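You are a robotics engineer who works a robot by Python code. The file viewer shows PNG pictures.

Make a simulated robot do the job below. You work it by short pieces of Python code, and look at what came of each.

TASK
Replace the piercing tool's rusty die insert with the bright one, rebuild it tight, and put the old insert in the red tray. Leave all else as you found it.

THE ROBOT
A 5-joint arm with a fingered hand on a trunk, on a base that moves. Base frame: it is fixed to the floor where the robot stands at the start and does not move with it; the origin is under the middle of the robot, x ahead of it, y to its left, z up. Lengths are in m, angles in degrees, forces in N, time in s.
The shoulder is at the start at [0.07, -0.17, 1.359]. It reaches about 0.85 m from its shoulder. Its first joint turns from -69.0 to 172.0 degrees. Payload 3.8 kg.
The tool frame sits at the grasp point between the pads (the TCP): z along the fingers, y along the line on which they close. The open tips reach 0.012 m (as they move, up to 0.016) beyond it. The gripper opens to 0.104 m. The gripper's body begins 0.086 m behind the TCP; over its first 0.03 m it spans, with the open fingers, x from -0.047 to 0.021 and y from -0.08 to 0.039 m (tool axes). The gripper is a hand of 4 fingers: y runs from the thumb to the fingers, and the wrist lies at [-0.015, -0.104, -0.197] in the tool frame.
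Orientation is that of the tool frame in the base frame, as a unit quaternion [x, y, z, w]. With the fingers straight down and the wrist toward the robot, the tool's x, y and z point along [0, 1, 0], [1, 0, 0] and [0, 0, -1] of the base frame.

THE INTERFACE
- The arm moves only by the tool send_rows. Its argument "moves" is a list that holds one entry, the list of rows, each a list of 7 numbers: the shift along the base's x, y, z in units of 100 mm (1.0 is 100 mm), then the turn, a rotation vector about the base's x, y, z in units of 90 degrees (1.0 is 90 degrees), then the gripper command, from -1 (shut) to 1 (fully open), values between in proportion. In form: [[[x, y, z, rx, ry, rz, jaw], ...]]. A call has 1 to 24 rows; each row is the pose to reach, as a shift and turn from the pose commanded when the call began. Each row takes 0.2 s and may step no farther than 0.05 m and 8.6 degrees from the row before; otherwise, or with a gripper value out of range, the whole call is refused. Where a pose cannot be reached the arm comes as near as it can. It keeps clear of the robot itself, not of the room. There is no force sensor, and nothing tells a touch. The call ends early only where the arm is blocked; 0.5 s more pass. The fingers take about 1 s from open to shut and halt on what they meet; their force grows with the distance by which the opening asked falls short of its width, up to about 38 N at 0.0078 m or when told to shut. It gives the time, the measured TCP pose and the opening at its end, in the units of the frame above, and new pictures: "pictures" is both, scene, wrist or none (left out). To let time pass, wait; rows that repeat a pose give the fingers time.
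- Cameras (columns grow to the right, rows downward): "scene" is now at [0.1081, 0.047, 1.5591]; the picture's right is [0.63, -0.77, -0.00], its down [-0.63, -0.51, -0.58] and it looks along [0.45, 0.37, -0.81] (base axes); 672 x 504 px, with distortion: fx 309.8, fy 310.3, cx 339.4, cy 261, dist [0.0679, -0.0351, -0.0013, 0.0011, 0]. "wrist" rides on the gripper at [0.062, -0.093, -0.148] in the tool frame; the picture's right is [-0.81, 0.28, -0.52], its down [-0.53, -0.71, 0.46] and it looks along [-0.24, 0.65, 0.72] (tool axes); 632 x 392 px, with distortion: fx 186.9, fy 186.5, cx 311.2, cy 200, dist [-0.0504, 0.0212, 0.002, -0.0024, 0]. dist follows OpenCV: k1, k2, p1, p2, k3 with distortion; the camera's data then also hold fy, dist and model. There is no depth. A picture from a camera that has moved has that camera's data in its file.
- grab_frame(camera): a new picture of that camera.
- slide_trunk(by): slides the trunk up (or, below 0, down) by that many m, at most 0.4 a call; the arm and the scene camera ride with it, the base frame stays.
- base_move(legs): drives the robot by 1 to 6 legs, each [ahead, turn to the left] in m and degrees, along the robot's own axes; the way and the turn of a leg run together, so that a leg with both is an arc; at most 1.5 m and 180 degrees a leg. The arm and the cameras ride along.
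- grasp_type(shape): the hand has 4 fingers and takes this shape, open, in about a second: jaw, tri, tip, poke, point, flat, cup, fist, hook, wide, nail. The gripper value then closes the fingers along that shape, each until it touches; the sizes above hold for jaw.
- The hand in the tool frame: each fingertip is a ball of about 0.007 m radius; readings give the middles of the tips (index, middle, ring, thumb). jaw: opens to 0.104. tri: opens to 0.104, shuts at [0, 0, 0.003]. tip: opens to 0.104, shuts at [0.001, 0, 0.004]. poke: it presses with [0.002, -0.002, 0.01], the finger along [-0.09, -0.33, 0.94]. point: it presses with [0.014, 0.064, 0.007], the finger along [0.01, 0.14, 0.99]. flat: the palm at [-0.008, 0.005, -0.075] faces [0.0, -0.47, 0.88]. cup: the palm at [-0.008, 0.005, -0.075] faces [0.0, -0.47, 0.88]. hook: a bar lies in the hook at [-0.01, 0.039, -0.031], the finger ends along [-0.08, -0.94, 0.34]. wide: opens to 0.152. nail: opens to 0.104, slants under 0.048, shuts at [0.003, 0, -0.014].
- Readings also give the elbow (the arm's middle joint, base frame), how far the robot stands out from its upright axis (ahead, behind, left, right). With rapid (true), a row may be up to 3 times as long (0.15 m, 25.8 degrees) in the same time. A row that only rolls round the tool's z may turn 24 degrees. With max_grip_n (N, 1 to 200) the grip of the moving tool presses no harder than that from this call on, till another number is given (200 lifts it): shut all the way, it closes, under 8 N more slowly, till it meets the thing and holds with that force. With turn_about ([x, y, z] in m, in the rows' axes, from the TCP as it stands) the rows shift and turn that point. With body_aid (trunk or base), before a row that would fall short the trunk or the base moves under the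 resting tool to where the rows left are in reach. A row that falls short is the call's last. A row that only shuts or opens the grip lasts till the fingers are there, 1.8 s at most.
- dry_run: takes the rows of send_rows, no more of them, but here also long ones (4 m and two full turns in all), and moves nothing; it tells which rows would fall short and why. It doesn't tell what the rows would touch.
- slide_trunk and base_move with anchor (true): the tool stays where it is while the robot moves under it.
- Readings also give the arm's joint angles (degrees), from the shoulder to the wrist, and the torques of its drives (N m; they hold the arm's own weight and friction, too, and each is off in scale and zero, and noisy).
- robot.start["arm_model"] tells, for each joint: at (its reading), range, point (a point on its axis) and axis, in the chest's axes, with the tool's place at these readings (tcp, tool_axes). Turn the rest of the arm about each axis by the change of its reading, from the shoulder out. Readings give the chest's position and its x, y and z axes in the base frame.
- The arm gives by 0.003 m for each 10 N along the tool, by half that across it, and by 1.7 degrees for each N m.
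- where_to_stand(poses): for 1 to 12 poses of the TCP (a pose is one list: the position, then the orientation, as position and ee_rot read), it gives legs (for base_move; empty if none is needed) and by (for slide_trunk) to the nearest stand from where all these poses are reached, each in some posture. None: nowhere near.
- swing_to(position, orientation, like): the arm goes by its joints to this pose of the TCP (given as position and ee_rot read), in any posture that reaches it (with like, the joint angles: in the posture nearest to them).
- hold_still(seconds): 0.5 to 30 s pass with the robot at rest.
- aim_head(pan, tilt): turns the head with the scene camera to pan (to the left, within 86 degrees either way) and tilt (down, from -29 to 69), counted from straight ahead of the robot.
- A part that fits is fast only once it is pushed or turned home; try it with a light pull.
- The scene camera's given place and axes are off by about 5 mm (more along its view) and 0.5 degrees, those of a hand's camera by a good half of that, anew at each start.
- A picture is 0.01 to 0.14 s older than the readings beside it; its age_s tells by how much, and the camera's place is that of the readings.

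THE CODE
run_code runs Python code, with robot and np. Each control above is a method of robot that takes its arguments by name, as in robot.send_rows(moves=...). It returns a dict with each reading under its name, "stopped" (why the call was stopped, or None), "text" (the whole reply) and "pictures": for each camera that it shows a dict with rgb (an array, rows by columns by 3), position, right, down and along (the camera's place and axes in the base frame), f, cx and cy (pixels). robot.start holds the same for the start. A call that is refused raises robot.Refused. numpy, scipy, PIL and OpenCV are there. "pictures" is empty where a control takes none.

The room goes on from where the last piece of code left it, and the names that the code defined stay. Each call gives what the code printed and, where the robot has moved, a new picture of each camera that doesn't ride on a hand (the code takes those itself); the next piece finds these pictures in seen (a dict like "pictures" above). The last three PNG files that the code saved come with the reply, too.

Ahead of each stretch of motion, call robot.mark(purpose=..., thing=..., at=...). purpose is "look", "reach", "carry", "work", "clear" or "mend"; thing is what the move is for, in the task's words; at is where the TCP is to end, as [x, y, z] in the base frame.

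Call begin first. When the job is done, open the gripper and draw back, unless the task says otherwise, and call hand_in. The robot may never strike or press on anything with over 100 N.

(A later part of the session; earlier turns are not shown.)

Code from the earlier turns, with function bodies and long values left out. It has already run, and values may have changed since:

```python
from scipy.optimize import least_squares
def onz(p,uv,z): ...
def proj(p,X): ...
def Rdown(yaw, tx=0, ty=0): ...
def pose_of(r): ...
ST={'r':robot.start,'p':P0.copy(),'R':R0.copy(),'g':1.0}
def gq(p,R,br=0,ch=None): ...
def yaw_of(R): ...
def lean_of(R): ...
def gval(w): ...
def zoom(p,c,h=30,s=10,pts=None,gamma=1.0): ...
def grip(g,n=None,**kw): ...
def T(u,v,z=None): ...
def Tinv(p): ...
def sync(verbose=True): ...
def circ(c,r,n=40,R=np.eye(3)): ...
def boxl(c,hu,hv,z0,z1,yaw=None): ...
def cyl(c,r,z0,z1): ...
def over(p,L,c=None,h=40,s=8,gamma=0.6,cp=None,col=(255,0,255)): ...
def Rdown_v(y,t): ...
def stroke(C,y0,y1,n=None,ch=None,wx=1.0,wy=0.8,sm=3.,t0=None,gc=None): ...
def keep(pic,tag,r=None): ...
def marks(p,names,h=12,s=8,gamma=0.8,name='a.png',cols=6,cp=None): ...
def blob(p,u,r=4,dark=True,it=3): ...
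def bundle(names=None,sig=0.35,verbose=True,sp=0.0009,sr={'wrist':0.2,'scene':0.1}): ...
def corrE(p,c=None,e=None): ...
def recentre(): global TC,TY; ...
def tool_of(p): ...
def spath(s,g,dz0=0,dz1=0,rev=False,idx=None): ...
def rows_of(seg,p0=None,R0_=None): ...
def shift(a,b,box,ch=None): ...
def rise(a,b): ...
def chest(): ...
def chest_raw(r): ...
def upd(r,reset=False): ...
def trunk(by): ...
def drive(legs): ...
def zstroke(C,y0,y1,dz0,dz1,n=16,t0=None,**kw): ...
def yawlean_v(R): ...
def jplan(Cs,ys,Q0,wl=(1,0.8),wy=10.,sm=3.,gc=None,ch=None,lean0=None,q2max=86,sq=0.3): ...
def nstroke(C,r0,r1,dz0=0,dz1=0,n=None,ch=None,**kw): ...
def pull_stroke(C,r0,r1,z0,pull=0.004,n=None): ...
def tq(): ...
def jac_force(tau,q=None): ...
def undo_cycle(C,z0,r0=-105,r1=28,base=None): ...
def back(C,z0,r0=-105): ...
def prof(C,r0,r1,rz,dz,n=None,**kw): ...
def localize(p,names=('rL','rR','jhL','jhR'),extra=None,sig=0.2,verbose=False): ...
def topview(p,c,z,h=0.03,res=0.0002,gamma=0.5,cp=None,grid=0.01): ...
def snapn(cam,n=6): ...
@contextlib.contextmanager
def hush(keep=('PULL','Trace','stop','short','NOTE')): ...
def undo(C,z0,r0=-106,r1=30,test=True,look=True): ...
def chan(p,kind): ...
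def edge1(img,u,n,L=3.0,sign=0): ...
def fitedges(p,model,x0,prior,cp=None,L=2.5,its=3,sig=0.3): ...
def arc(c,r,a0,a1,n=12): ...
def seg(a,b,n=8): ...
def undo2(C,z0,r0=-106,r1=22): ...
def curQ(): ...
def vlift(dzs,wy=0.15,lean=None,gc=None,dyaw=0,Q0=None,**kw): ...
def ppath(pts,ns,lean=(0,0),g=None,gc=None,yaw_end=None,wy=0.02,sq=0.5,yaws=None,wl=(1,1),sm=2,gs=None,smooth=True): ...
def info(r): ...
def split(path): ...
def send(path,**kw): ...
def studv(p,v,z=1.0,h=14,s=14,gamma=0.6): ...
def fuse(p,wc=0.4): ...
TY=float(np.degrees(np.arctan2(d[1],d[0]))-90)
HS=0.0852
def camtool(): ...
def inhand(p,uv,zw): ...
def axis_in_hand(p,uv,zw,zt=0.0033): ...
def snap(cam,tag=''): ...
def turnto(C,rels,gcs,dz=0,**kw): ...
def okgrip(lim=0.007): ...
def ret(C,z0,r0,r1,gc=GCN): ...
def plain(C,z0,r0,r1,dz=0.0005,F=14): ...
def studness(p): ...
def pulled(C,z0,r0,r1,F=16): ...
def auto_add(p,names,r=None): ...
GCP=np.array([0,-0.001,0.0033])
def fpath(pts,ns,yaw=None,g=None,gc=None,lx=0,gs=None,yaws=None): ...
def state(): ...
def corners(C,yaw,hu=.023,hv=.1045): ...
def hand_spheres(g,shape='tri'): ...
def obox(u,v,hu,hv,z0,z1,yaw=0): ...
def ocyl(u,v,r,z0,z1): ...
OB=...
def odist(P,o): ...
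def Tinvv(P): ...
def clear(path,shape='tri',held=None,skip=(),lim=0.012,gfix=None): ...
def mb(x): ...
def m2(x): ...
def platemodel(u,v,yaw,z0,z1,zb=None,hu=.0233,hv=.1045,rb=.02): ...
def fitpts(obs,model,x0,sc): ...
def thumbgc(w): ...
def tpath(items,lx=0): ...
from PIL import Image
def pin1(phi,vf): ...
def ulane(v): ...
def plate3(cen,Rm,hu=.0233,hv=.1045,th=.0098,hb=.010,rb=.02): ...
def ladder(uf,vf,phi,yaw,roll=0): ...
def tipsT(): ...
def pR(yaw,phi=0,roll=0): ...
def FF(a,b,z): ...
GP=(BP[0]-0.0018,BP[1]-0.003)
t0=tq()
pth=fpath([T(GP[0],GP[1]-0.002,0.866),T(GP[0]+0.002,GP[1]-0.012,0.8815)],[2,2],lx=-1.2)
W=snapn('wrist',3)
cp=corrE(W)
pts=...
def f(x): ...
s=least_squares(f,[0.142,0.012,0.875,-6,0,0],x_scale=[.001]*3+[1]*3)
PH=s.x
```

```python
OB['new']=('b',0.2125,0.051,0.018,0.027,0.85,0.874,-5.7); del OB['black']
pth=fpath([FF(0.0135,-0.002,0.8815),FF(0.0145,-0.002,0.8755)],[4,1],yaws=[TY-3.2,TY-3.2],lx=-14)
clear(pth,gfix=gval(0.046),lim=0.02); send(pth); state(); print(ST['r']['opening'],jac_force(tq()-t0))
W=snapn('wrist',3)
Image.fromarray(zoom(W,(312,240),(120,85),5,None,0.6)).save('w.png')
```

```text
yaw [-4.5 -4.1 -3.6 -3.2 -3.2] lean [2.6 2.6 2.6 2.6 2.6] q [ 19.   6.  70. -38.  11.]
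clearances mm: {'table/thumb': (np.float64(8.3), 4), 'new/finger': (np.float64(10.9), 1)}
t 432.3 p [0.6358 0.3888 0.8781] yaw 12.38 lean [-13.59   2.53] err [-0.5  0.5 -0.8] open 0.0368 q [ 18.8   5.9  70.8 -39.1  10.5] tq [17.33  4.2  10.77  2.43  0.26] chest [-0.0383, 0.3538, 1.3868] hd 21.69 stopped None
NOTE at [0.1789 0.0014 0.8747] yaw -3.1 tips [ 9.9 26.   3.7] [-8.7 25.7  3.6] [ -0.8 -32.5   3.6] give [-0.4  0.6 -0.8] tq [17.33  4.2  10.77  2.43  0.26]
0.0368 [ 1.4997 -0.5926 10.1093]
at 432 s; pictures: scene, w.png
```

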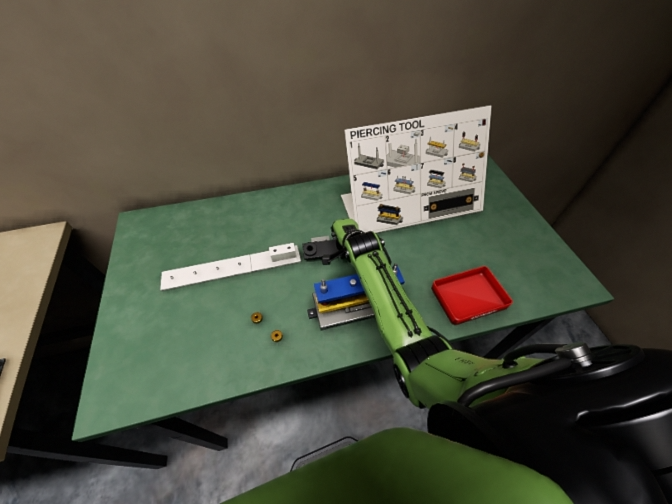

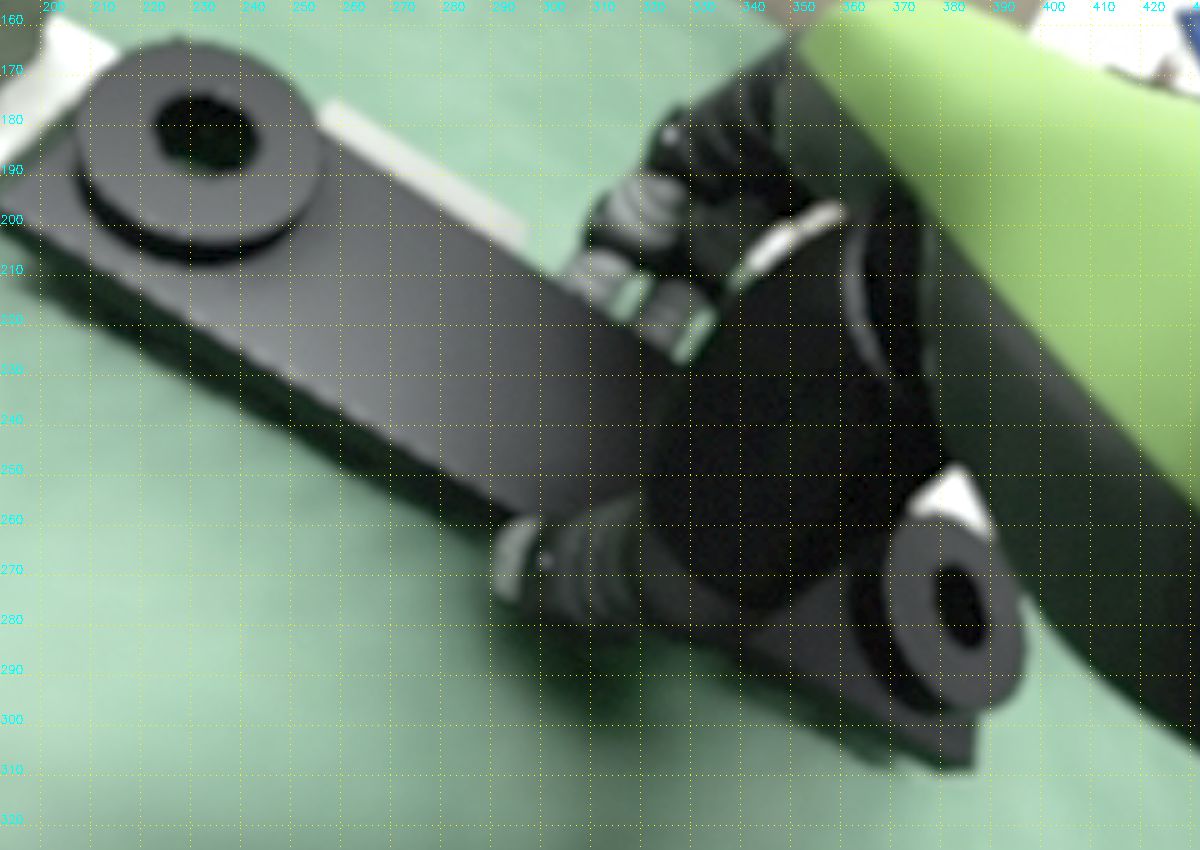

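```python
pth=fpath([FF(0.0150,-0.002,0.8725)],[1],lx=-14); send(pth); state(); print(jac_force(tq()-t0))
send([(ST['p'],ST['R'],gval(0.044)),(ST['p'],ST['R'],gval(0.050)),(ST['p'],ST['R'],gval(0.056)),(ST['p'],ST['R'],gval(0.064)),(ST['p'],ST['R'],gval(0.074))]); state()
W=snapn('wrist',3)
Image.fromarray(zoom(W,(300,240),(130,90),5,None,0.6)).save('w.png')
```

```text
yaw [-3.2] lean [2.7] q [ 19.   6.  69. -38.  11.]
t 433.0 p [0.6355 0.3893 0.8776] yaw 12.53 lean [-13.52   2.6 ] err [-1.3  0.9  1.7] open 0.0373 q [ 19.    6.   70.1 -38.7  10.6] tq [16.3   3.31 10.02  2.41  0.21] chest [-0.0386, 0.3537, 1.3868] hd 21.69 stopped None
NOTE at [0.1787 0.0019 0.8742] yaw -3.0 tips [ 7.6 26.2  4.2] [-8.  24.1  4.2] [ -0.8 -32.5   3.6] give [-1.   1.2  1.7] tq [16.3   3.31 10.02  2.41  0.21]
[2.8681 0.831  7.2541]
t 435.7 p [0.6355 0.3893 0.8771] yaw 12.52 lean [-13.61   2.67] err [-1.3  0.9  1.2] open 0.073 q [ 19.2   6.   69.5 -38.4  10.6] tq [11.49  3.75  6.08  0.85  0.07] chest [-0.0417, 0.3551, 1.3864] hd 21.69 stopped None
NOTE at [0.1787 0.0019 0.8737] yaw -3.0 tips [ 8.8 44.1  4.4] [-9.  44.6  4.7] [  0.4 -45.3   2.7] give [-1.   1.2  1.2] tq [11.49  3.75  6.08  0.85  0.07]
at 436 s; pictures: scene, w.png
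```

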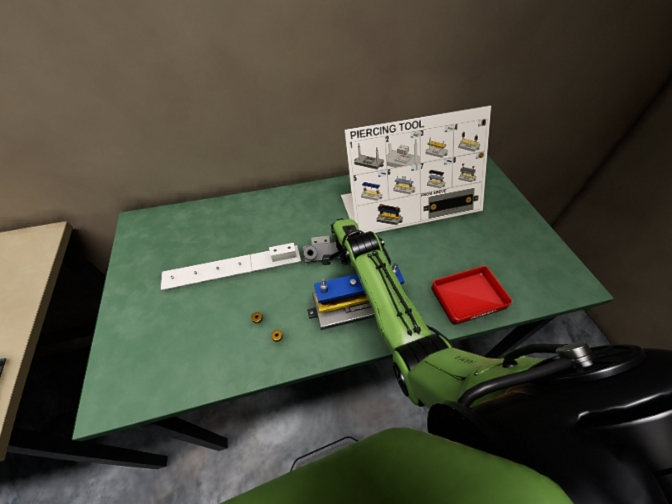

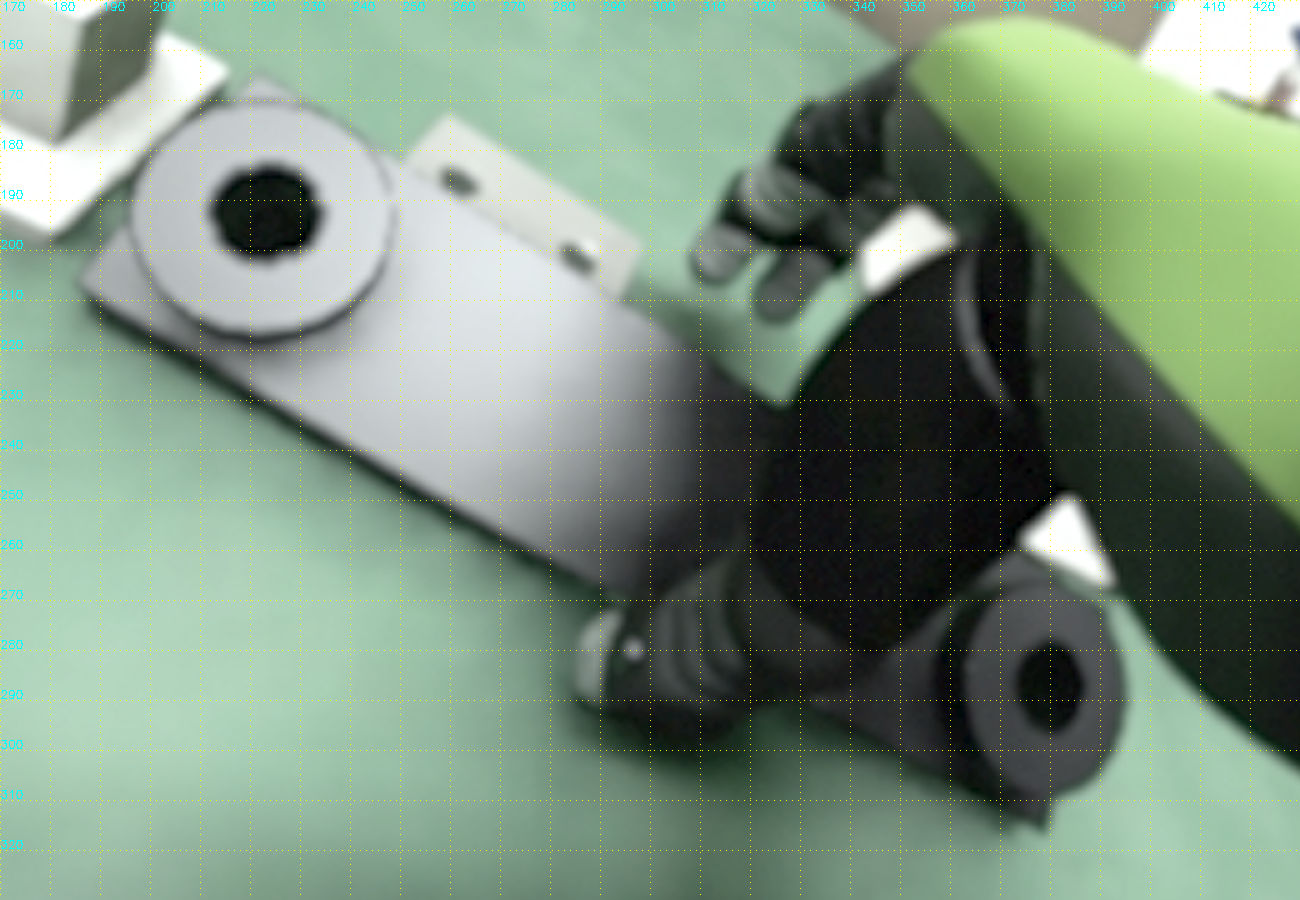

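```python
cp=corrE(W)
pts={'hL':((223.3,192.6),(0,HS,.0198)),'hR':((380.0,287.3),(0,-HS,.0198)),'nr':((379,316),(-.0233,-.1045,.0098)),'nl':((185.3,206.8),(-.0233,.1045,.0098)),'fl':((221,164.5),(.0233,.1045,.0098))}
def lpose(x): Rm=pR(x[2],0,-x[3]); return T(x[0],x[1],0.8535+x[4])+Rm@[.0233,0,0],Rm
def f(x):
    c,Rm=lpose(x); return np.r_[np.concatenate([proj(cp,c+Rm@np.array(l))[0]-u for u,l in pts.values()]),x[4]/0.002]
s=least_squares(f,[0.162,0.004,-5,35,0],x_scale=[.001,.001,1,1,.001]); print(s.x,s.fun.round(1)); LP=s.x
Image.fromarray(over(W,plate3(*lpose(LP)),c=(295,240),h=(120,85),s=5,gamma=0.5,cp=cp)).save('w.png')
robot.mark(purpose="mend",thing="black top plate (hook the fingers under its raised edge)",at=FF(0.035,0.0,0.925).tolist())
pth=fpath([FF(0.014,-0.002,0.895),FF(0.035,0.002,0.925)],[2,2],yaws=[TY-4,TY-5],lx=-6); clear(pth); send(pth)
r=upd(robot.grasp_type(shape='hook')); ST['g']=1.; print(r['fingertips'])
W=snapn('wrist',3); S=snapn('scene',3)
Image.fromarray(zoom(W,(312,220),(130,100),5,None,0.6)).save('w2.png')
Image.fromarray(zoom(S,(340,245),(60,45),9,None,0.6)).save('s.png')
```

```text
[ 0.1553  0.0055 -5.6437 32.7257 -0.0004] [-0.2  0.7 -0.5 -0.2  0.6  0.1 -0.  -0.4  0.2 -0.3 -0.2]
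yaw [-3.6 -4.  -4.5 -5. ] lean [2.1 1.6 1.9 2.3] q [ 27.   6.  71. -56.  11.]
clearances mm: {'table/thumb': (np.float64(10.5), 0)}
t 437.0 p [0.6562 0.3965 0.9269] yaw 10.62 lean [-5.82  2.15] err [-0.   0.4 -1.5] open 0.0731 q [ 27.5   5.9  70.7 -55.7  11. ] tq [12.89  3.45  6.55  0.89  0.05] chest [-0.0416, 0.3552, 1.3864] hd 21.69 stopped None
t 438.6 p [0.6561 0.3961 0.9267] yaw 10.62 lean [-5.82  2.15] err [-0.1  0.  -1.7] open 0.0402 q [ 27.5   6.   70.6 -55.7  11. ] tq [13.01  2.88  6.27  0.88  0.14] chest [-0.0417, 0.3551, 1.3864] hd 21.69 stopped None
[[0.0083, 0.0338, -0.0161], [-0.0116, 0.0381, -0.0099], [-0.0279, 0.0329, -0.014], [0.048, 0.0496, -0.0414]]
at 439 s; pictures: scene, w.png, w2.png, s.png
```

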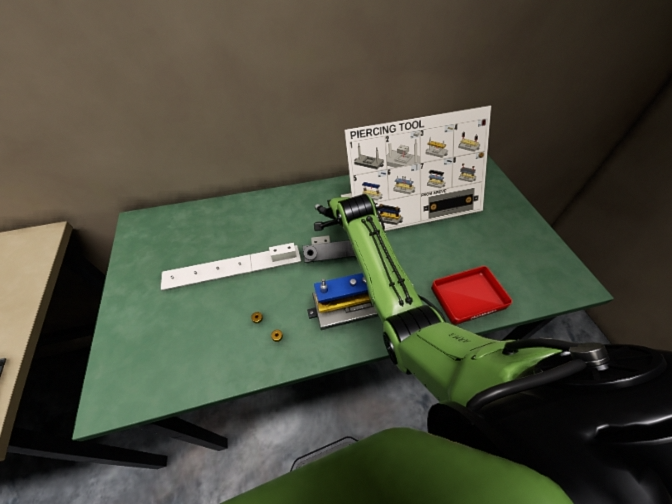

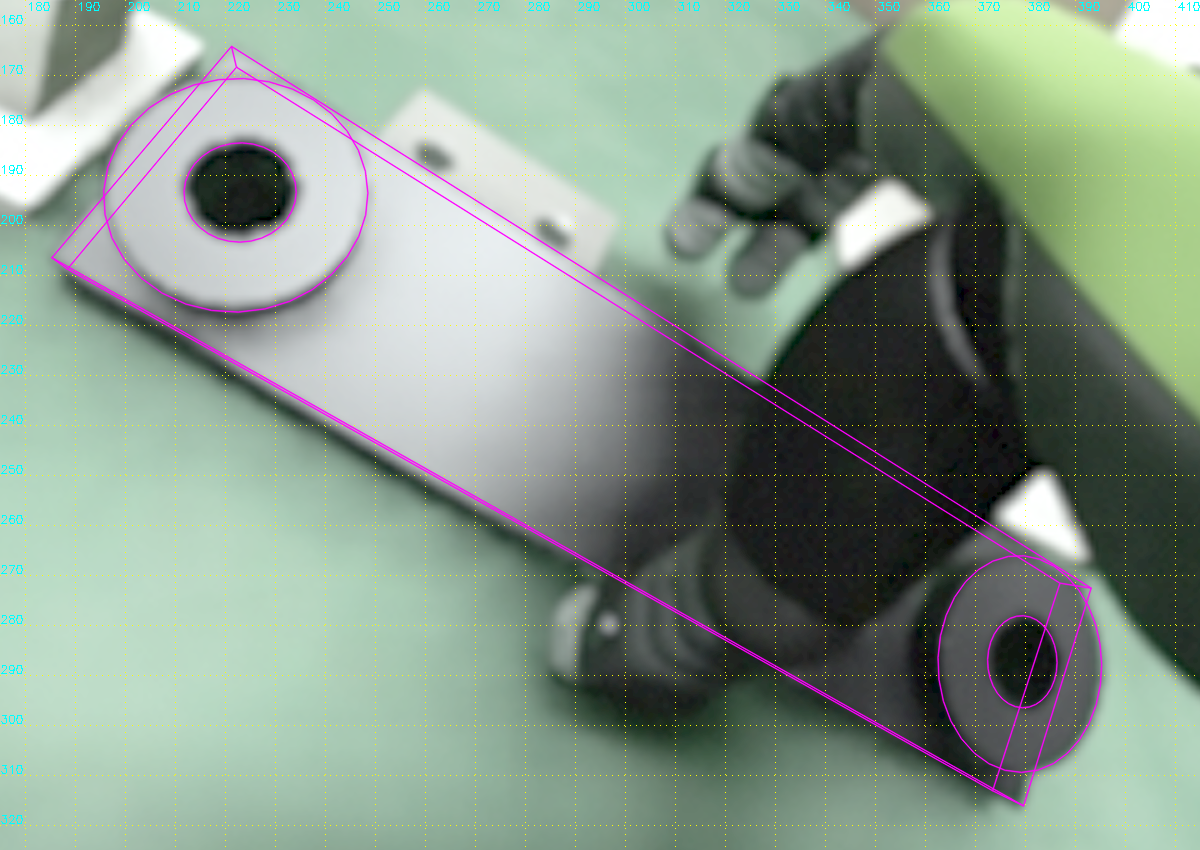

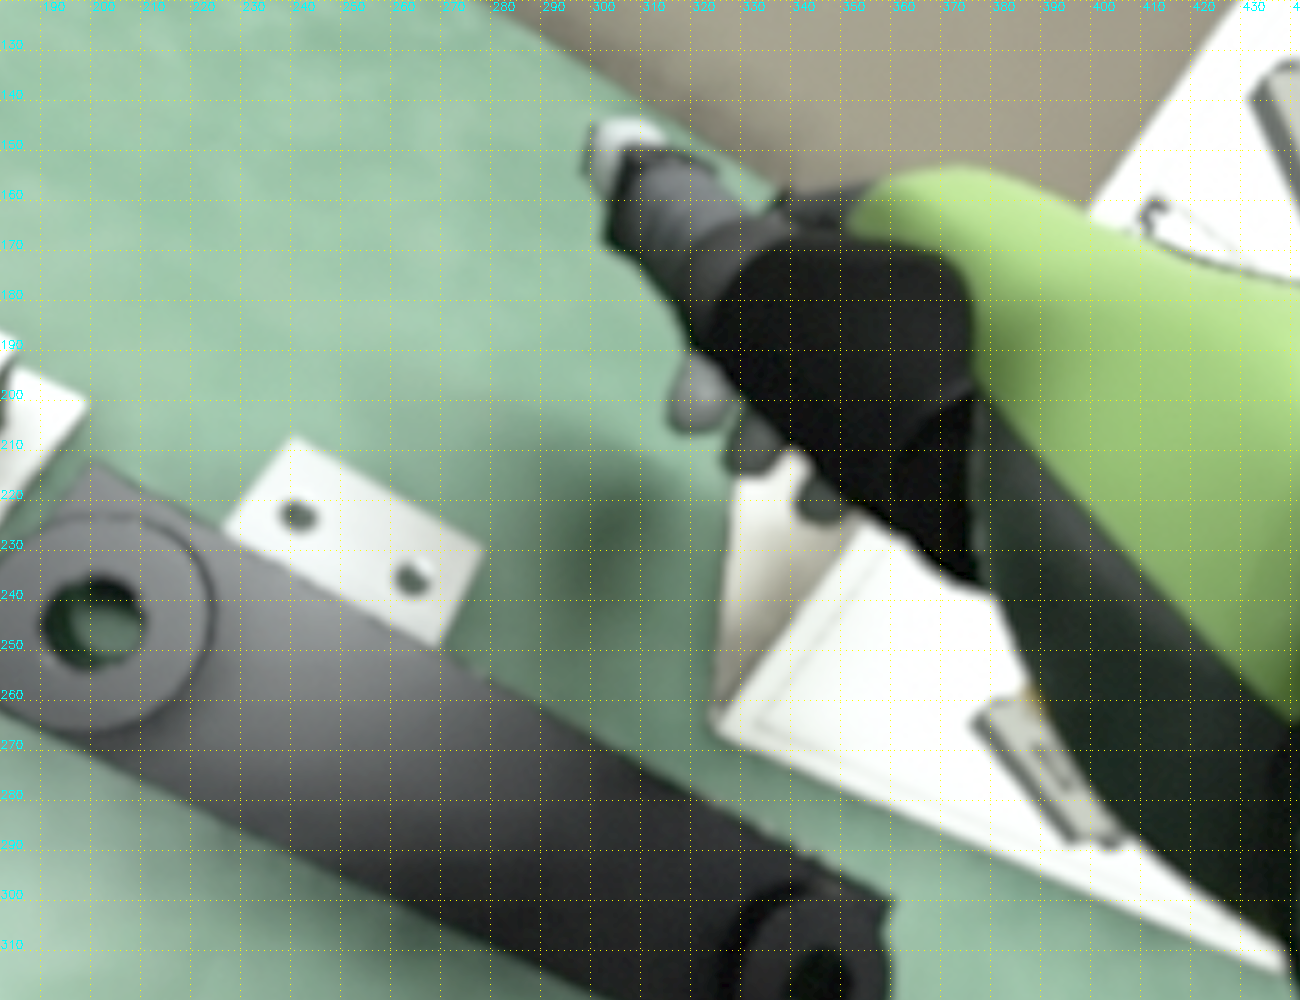

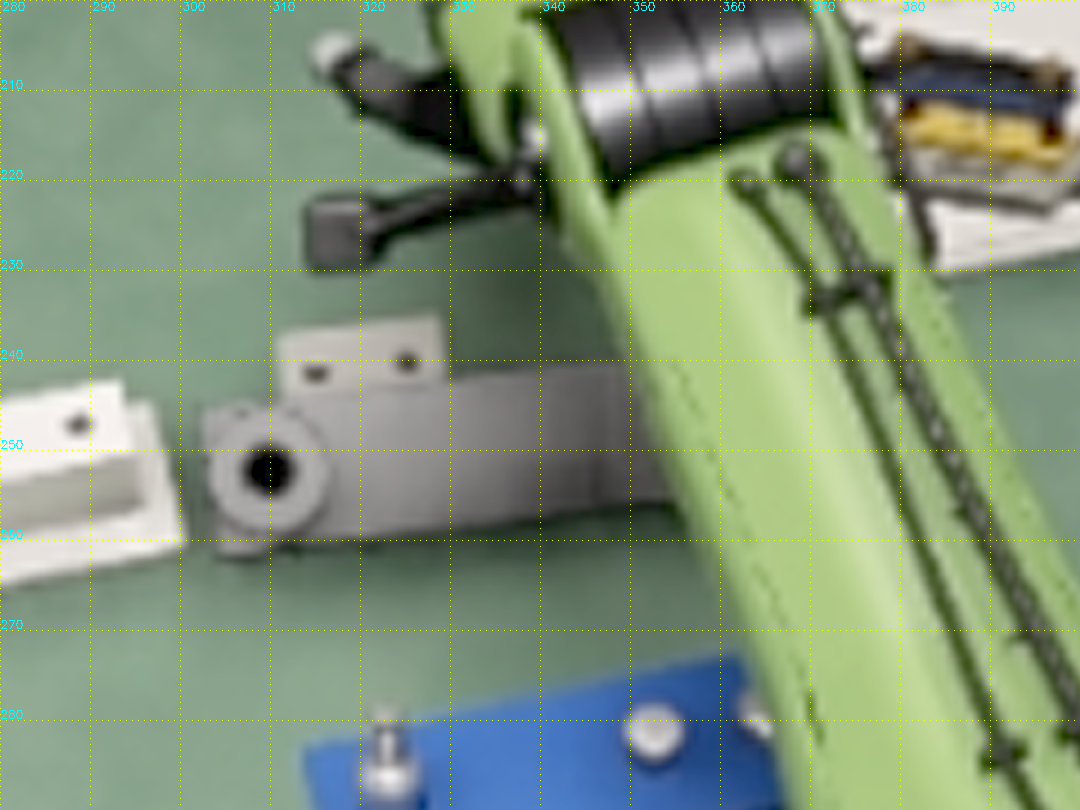

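```python
cp=corrE(W)
print('card corner',Tinv(onz(cp,(324.5,265),0.8535)),'foot',Tinv(onz(cp,(328.5,216),0.8535)), 'ins',[Tinv(onz(cp,uv,0.8735)).round(4) for uv in [(269,249.5),(278.5,230)]])
def gpath(pts,ns,yaws=None,lxs=None,gc=None,gs=None,quiet=False):
    """grip centre through pts; yaw (rel. TY), lean about x and opening given for each point"""
    gc=GCP if gc is None else np.array(gc); m=len(pts)
    ex=lambda v,d: [d]*m if v is None else ([v]*m if np.isscalar(v) else list(v))
    y0=yaw_of(ST['R'])-TY; l0=lean_of(ST['R'])[0]
    K=[np.r_[ST['p']+ST['R']@gc,y0,l0,ST['g']]]+[np.r_[p,y,l,g] for p,y,l,g in zip(pts,ex(yaws,y0),ex(lxs,l0),ex(gs,ST['g']))]
    A=np.array([K[j]+(K[j+1]-K[j])*k/n for j,n in enumerate(ns) for k in range(1,n+1)])
    Q=gq(ST['p'],ST['R'])[1]; out=[];ts=[];Qs=[]
    for a in A:
        r=jplan(a[None,:3],a[3:4]+TY,Q[None],wl=(10,0.02),lean0=np.array([[a[4],0]]),gc=gc); Q=r['Q'][0]; assert r['e']<3e-4,(r['e'],Q)
        out.append((r['P'][0],r['R'][0],float(a[5]))); ts.append([r['y'][0]-TY,*r['t'][0]]); Qs.append(Q)
    ts=np.array(ts)
    if not quiet: print('yaw',ts[:,0].round(1),'lx',ts[:,1].round(1),'ly',ts[:,2].round(1),'q',Q.round(0))
    return out
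_hs=hand_spheres
def hand_spheres(g,shape='tri'):
    if shape!='hook': return _hs(g,shape)
    S,t=_hs(g,'tri'); k=[i for i,x in enumerate(t) if x in('body','wrist','camera')]; S=list(map(tuple,S[k])); t=[t[i] for i in k]
    def cap(a,b,r0,r1,tag,n=6):
        for s in np.linspace(0,1,n): S.append((*(np.array(a)+(np.array(b)-a)*s),r0+(r1-r0)*s)); t.append(tag)
    for tip,x in (((.0083,.0338,-.0161),.012),((-.0116,.0381,-.0099),-.011),((-.0279,.0329,-.014),-.032)):
        cap(tip,(x,.06,tip[2]-.012),.007,.009,'finger'); cap((x,.06,tip[2]-.012),(x,.064,-.055),.009,.01,'finger'); cap((x,.064,-.055),(x,.03,-.086),.01,.011,'finger')
    cap((.048,.0496,-.0414),(.034,.024,-.057),.007,.011,'thumb'); cap((.028,.012,-.065),(0,-.035,-.095),.017,.02,'thumb')
    return np.array(S),t
def HF(a,b,h):
    c,s_=np.cos(np.radians(LP[2])),np.sin(np.radians(LP[2])); return T(LP[0]+a*c-b*s_,LP[1]+a*s_+b*c,0.8535+h)
GH=np.array([.0083,.0338,-.0161]); bI=0.004
pth=gpath([HF(0.057,bI,0.05),HF(0.055,bI,0.0160),HF(0.038,bI,0.0155)],[2,2,2],yaws=-5.5,lxs=-3,gc=GH); clear(pth,'hook',lim=0.02)
arc=[(0.0335,0.018),(0.0311,0.0226),(0.0242,0.0299),(0.0156,0.0352),(0.006,0.038),(-0.0065,0.040),(-0.019,0.041),(-0.028,0.041)]
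```

```text
card corner [ 0.2205 -0.0622  0.8535] foot [ 0.3104 -0.0589  0.8535] ins [array([0.199 , 0.0256, 0.8735]), array([0.2281, 0.0224, 0.8735])]
yaw [-5.2 -5.5 -5.5 -5.5 -5.5 -5.5] lx [-4.5 -3.  -3.  -3.  -3.  -3. ] ly [2.2 2.2 2.3 2.5 2.6 2.7] q [ 22.   6.  65. -47.  12.]
clearances mm: {'table/finger': (np.float64(1.6), 5), 'new/finger': (np.float64(9.7), 5), 'card/finger': (np.float64(14.5), 3), 'new/thumb': (np.float64(15.9), 5)}
at 439 s; pictures: none, as the robot has not moved
```

```python
pth=gpath([HF(0.057,bI+0.002,0.05),HF(0.055,bI+0.002,0.0165),HF(0.038,bI+0.002,0.0160)],[2,2,2],yaws=-5.5,lxs=-3,gc=GH); send(pth); t0=tq()
def hooktips():
    P,R=pose_of(ST['r']); f=np.array(ST['r']['fingertips']); o=HF(0,0,0); A=np.c_[HF(1,0,0)-o,HF(0,1,0)-o,[0,0,1]]
    print('tips a,b,h',(((P+f@R.T-o)@A)*1000).round(1).tolist(),'\nin hand',(f*1000).round(1).tolist(),'F',jac_force(tq()-t0).round(1))
hooktips()
W=snapn('wrist',3)
Image.fromarray(over(W,plate3(*lpose(LP)),c=(312,225),h=(130,100),s=5,gamma=0.5,cp=corrE(W))).save('w.png')
```

```text
yaw [-5.2 -5.5 -5.5 -5.5 -5.5 -5.5] lx [-4.5 -3.  -3.  -3.  -3.  -3. ] ly [2.3 2.4 2.5 2.7 2.8 2.9] q [ 22.   5.  65. -47.  12.]
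t 440.3 p [0.6174 0.3877 0.8472] yaw 10.17 lean [-2.37  2.88] err [ 0.3  1.8 -4.1] open 0.0402 q [ 22.4   5.3  64.3 -47.4  12.2] tq [13.84  2.09  7.59  1.2   0.12] chest [-0.0399, 0.3557, 1.3868] hd 21.69 stopped None
tips a,b,h [[39.2, 7.7, 11.3], [41.7, -11.6, 5.0], [37.3, -28.4, 8.6], [52.9, 47.9, 38.8]] 
in hand [[8.2, 34.2, -15.8], [-11.4, 36.3, -10.4], [-28.0, 32.0, -15.0], [49.6, 49.3, -40.7]] F [0. 0. 0.]
at 440 s; pictures: scene, w.png
```

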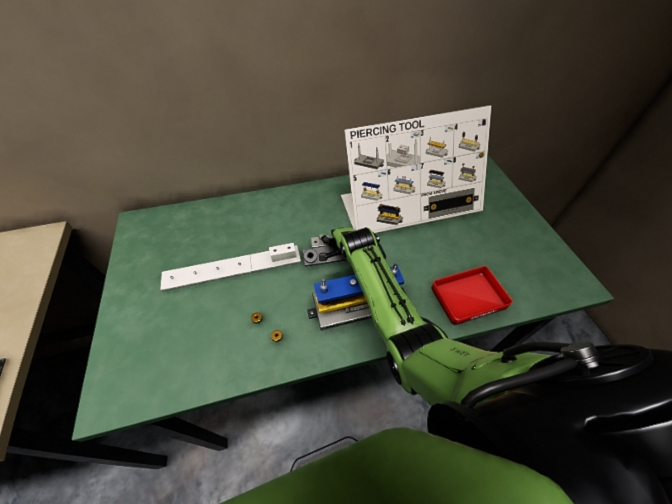

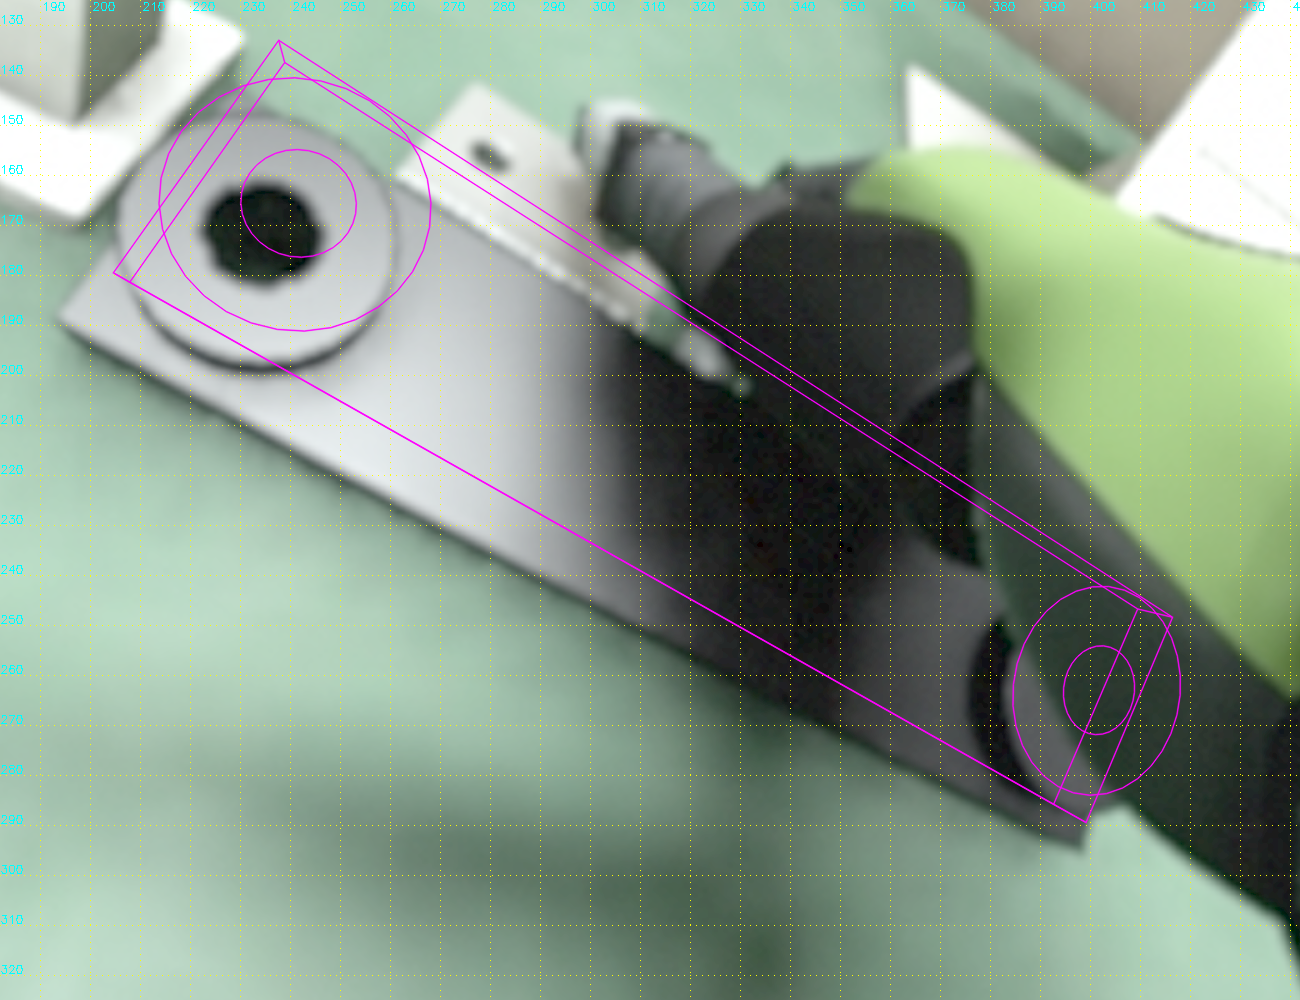

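```python
cp=corrE(W)
pts={'hL':((234.3,171.8),(0,HS,.0198)),'nr':((399,295.3),(-.0233,-.1045,.0098)),'nl':((193,188.3),(-.0233,.1045,.0098)),'fl':((229,142.5),(.0233,.1045,.0098))}
def f(x):
    c,Rm=lpose(x); return np.r_[np.concatenate([proj(cp,c+Rm@np.array(l))[0]-u for u,l in pts.values()]),x[4]/0.002]
s=least_squares(f,LP,x_scale=[.001,.001,1,1,.001]); print(s.x,s.fun.round(1)); LP2=s.x
print([Tinv(onz(cp,uv,0.8735)).round(4) for uv in [(261,159.5),(277,141.5),(280,156.5)]])
Image.fromarray(over(W,plate3(*lpose(LP2))+boxl(T(0.2125,0.051),.0177,.027,.8535,.8735,TY-5.7),c=(300,215),h=(115,90),s=6,gamma=0.45,cp=cp)).save('w.png')
p_=ST['p'].copy(); sync(); ST['p']=p_
```

```text
[ 0.1446  0.0077 -4.1831 21.1619 -0.0006] [ 0.   0.3  0.2  0.   0.2 -0.4 -0.4 -0.  -0.3]
[array([0.1981, 0.0802, 0.8735]), array([0.2337, 0.0759, 0.8735]), array([0.2149, 0.0663, 0.8735])]
sync shift [-0.4  0.1 -0.3] spread [0.6 0.7 0.3] meas-cmd [ 0.7  1.7 -3.8] rot [-0.15  0.61  0.16]
at 440 s; pictures: scene, w.png
```

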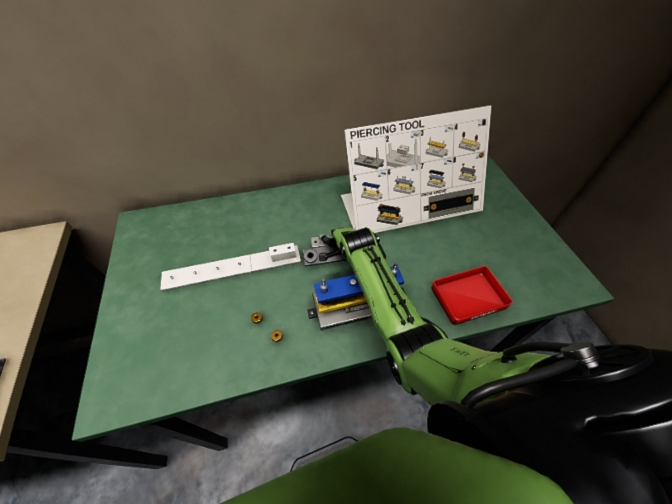

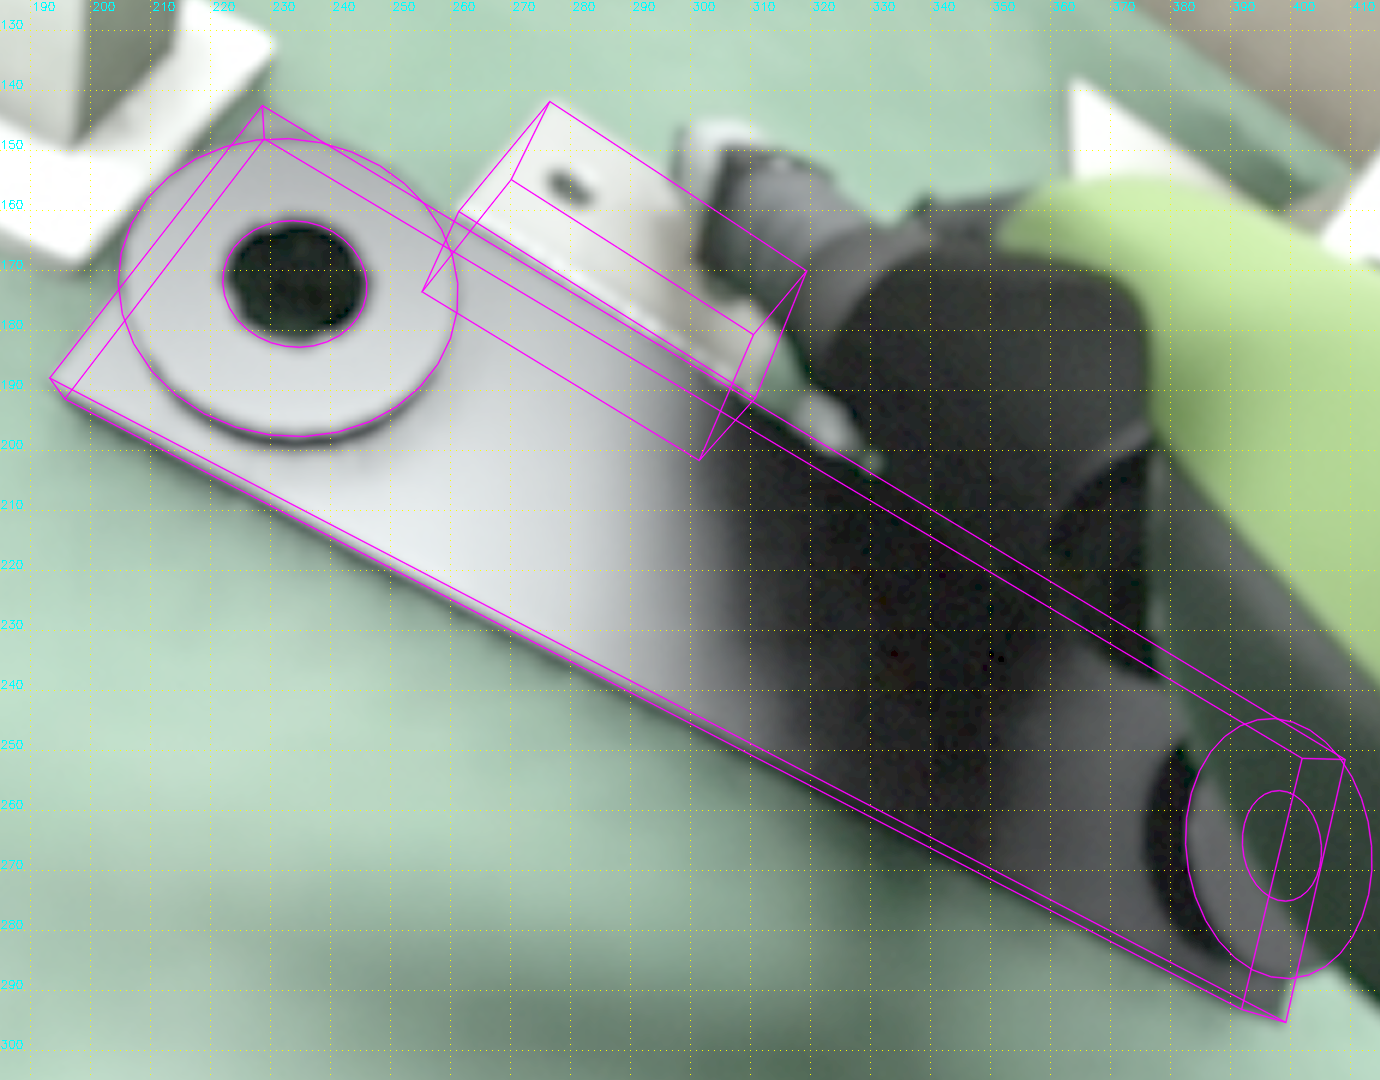

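```python
robot.mark(purpose="mend",thing="black top plate (tip it over its long edge)",at=(HF(-0.042,0.006,0.043)-Rdown(TY-5,16,0)@GH).tolist())
A1=[(34.6,17.8,4.7),(28.4,24.5,4.2),(21.0,30.3,3.7)]
pth=gpath([HF((a-1.2)/1e3,bI+0.002,(h+d)/1e3) for a,h,d in A1],[2,1,1],yaws=-5.2,lxs=[-2,0,2],gc=GH); clear(pth,'hook',lim=0.02); send(pth); hooktips()
W=snapn('wrist',3)
Image.fromarray(zoom(W,(300,225),(130,100),5,None,0.5)).save('w.png')
```

```text
yaw [-5.3 -5.2 -5.2 -5.2] lx [-2.5 -2.   0.   2. ] ly [2.7 2.4 2.  1.6] q [ 21.   5.  73. -59.  12.]
clearances mm: {'table/finger': (np.float64(3.5), 0), 'new/finger': (np.float64(8.4), 0), 'new/thumb': (np.float64(17.8), 0)}
t 441.7 p [0.5962 0.3822 0.8709] yaw 10.51 lean [2.3  1.51] err [-1.7  0.2 -1.5] open 0.0398 q [ 21.    5.3  72.9 -59.6  11.4] tq [10.98  3.15  6.23  0.66  0.08] chest [-0.0394, 0.3557, 1.3867] hd 21.69 stopped None
tips a,b,h [[17.2, 6.0, 33.4], [20.7, -12.9, 26.0], [15.7, -29.2, 31.7], [34.3, 47.5, 57.4]] 
in hand [[7.7, 32.7, -17.1], [-11.4, 36.3, -10.4], [-27.5, 30.9, -16.3], [49.6, 49.3, -40.7]] F [-0.6 -1.8 -3.3]
at 442 s; pictures: scene, w.png
```

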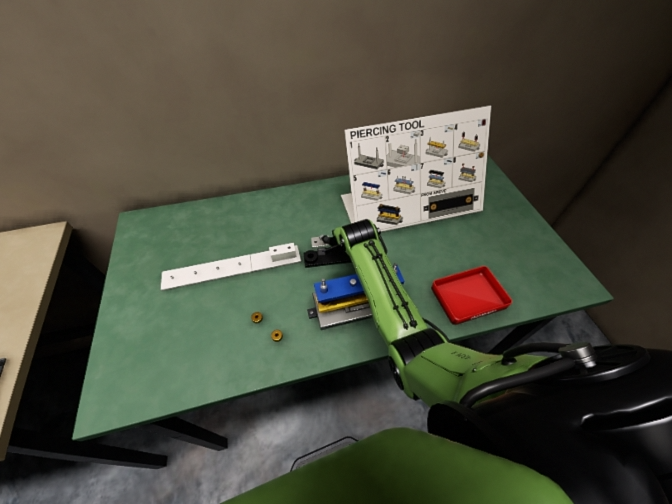

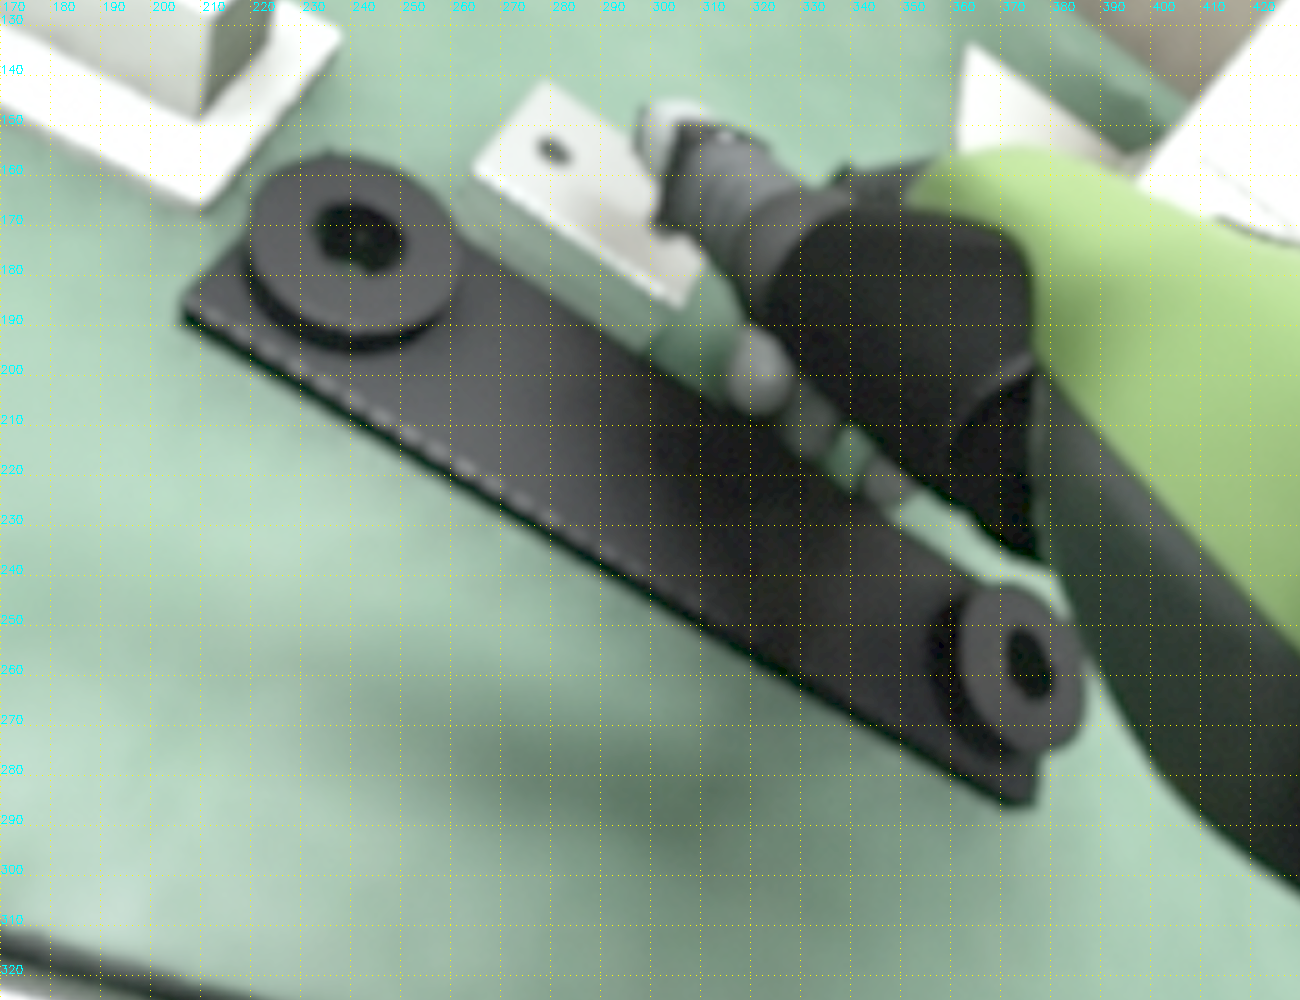

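```python
cp=corrE(W)
pts={'hL':((242.0,171.8),(0,HS,.0198)),'hR':((376,258),(0,-HS,.0198)),'nr':((377.3,286.3),(-.0233,-.1045,.0098)),'nl':((206.5,184.7),(-.0233,.1045,.0098)),'nlb':((205.5,189.5),(-.0233,.1045,0))}
def f(x): return np.concatenate([proj(cp,T(x[0],x[1],0.8535+x[3])+pR(x[2])@(np.array(l)))[0]-u for u,l in pts.values()])
s=least_squares(f,[0.165,0.008,-4,0],x_scale=[.001,.001,1,.001]); print(s.x,s.fun.round(1)); BP=s.x[:3]
print([Tinv(onz(cp,uv,0.8735)).round(4) for uv in [(264.3,158.3),(279.3,140.7),(306,186.5)]])
print(ST['r']['elbow'], [k for k in ST['r'] if k not in('pictures','text')]); print(ST['r'].get('stands out'))
c,Cc=chest()
for dz,da in ((0,0),(-0.1,0),(0,0.06),(0,0.1)):
  for lx in (30,40,50):
    r=jplan(T(0.205,0.0,0.866)[None],np.array([TY-5.]),np.array([[30,5,40,-80,10.]]),wl=(10,0.02),lean0=np.array([[lx,0]]),gc=np.array([0,0.03,0.004]),ch=(c+[0,0,dz]+Cc[:,0]*da,Cc))
    print(dz,da,lx,r['t'].round(1),(r['y']-TY).round(1),r['Q'].round(0),round(r['e'],5))
```

```text
[ 0.1592  0.0056 -6.2313  0.0001] [-0.2  1.5 -1.  -0.   1.2 -0.1 -0.2 -0.9  0.2 -0.4]
[array([0.1992, 0.0796, 0.8735]), array([0.2356, 0.0752, 0.8735]), array([0.1931, 0.026 , 0.8735])]
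[0.2379, 0.2479, 1.0811] ['stopped', 'time', 'position', 'ee_rot', 'opening', 'shape', 'fingertips', 'joint angles', 'joint torques', 'elbow', "joints allow a turn about the tool's z of", 'trunk travel left (down, up)', 'robot x, y, heading', 'stands out', 'chest position', 'chest axes', 'head pan, tilt']
[0.68, 0.272, 0.309, 0.309]
0 0 30 [[24.4 -1.3]] [-5.3] [[ 58.   5.  11. -57.   7.]] 0.0
0 0 40 [[24.4 -1.2]] [-5.8] [[ 58.   5.  11. -57.   7.]] 1e-05
0 0 50 [[24.5 -1. ]] [-6.4] [[ 58.   5.  11. -57.   8.]] 2e-05
-0.1 0 30 [[30.  -2.7]] [-5.] [[ 56.   5.  37. -86.   5.]] 0.0
-0.1 0 40 [[34.1 -2.1]] [-5.2] [[ 69.   6.  11. -76.   5.]] 0.0
-0.1 0 50 [[34.1 -2.1]] [-5.6] [[ 69.   6.  11. -77.   5.]] 1e-05
0 0.06 30 [[30.  -3.8]] [-5.] [[ 40.   5.  48. -82.   6.]] 0.0
0 0.06 40 [[38.7 -3.6]] [-5.] [[ 58.   5.  11. -71.   4.]] 0.0
0 0.06 50 [[38.7 -3.7]] [-5.1] [[ 58.   5.  11. -71.   4.]] 1e-05
0 0.1 30 [[30.  -4.7]] [-5.] [[ 31.   6.  65. -89.   6.]] 0.0
0 0.1 40 [[40.  -5.5]] [-5.] [[ 41.   5.  46. -91.   4.]] 0.0
0 0.1 50 [[47.4 -4.8]] [-5.] [[ 58.   6.  11. -79.   3.]] 0.0
at 442 s; pictures: none, as the robot has not moved
```

```python
def PF(a,b,z,P_=None):
    P_=BP if P_ is None else P_; c,s_=np.cos(np.radians(P_[2])),np.sin(np.radians(P_[2])); return T(P_[0]+a*c-b*s_,P_[1]+a*s_+b*c,z)
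OB['new']=('b',0.2143,0.0508,0.018,0.027,0.85,0.874,-6.5); OB['black']=('b',BP[0],BP[1],0.0233,0.1045,0.85,0.8635,BP[2])
robot.mark(purpose="mend",thing="black top plate (grip its middle to prop it again)",at=PF(0,-0.002,0.862).tolist())
pth=gpath([PF(0,-0.002,0.898)],[2],yaws=-5,lxs=-1.2); clear(pth,'hook'); send(pth)
upd(robot.grasp_type(shape='tri')); ST['g']=1.
pth=gpath([PF(-0.001,-0.002,0.885),PF(-0.001,-0.002,0.8585)],[3,2],yaws=-5,lxs=-1.2,gs=gval(0.058)); clear(pth); send(pth); state(); t0=tq()
W=snapn('wrist',3)
Image.fromarray(zoom(W,(312,240),(120,85),5,None,0.6)).save('w.png')
```

```text
yaw [-5.1 -5. ] lx [ 0.4 -1.2] ly [1.7 1.7] q [ 23.   6.  75. -60.  11.]
clearances mm: {}
t 442.6 p [0.6188 0.3866 0.9008] yaw 10.45 lean [-0.72  1.64] err [ 2.1  0.8 -0.5] open 0.0398 q [ 23.    5.7  74.6 -60.1  11.3] tq [11.83  3.01  6.41  0.85  0.06] chest [-0.0399, 0.3556, 1.3867] hd 21.69 stopped None
t 443.5 p [0.6168 0.3866 0.8996] yaw 10.45 lean [-0.72  1.64] err [ 0.1  0.8 -1.7] open 0.0984 q [ 22.9   5.7  74.6 -60.   11.3] tq [11.9   3.18  6.26  0.71  0.07] chest [-0.0398, 0.3557, 1.3867] hd 21.69 stopped None
yaw [-5. -5. -5. -5. -5.] lx [-1.2 -1.2 -1.2 -1.2 -1.2] ly [1.7 1.8 1.8 2.  2.1] q [ 23.   5.  67. -52.  11.]
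clearances mm: {'table/thumb': (np.float64(-2.4), 4), 'table/finger': (np.float64(-2.3), 4), 'black/finger': (np.float64(5.5), 4), 'black/thumb': (np.float64(5.7), 4), 'new/finger': (np.float64(8.9), 4)}
t 445.0 p [0.6144 0.3857 0.8625] yaw 10.54 lean [-0.57  1.82] err [-1.4  0.1  0.7] open 0.0533 q [ 23.    5.4  66.8 -52.5  11.3] tq [11.16  2.86  5.83  0.56  0.07] chest [-0.0421, 0.3552, 1.3881] hd 21.69 stopped None
NOTE at [0.1566 0.0041 0.8592] yaw -5.0 tips [ 7.8 34.2  4. ] [-9.  34.   4.3] [ -0.6 -33.6   3.2] give [-1.3  0.4  0.7] tq [11.16  2.86  5.83  0.56  0.07]
at 445 s; pictures: scene, w.png
```

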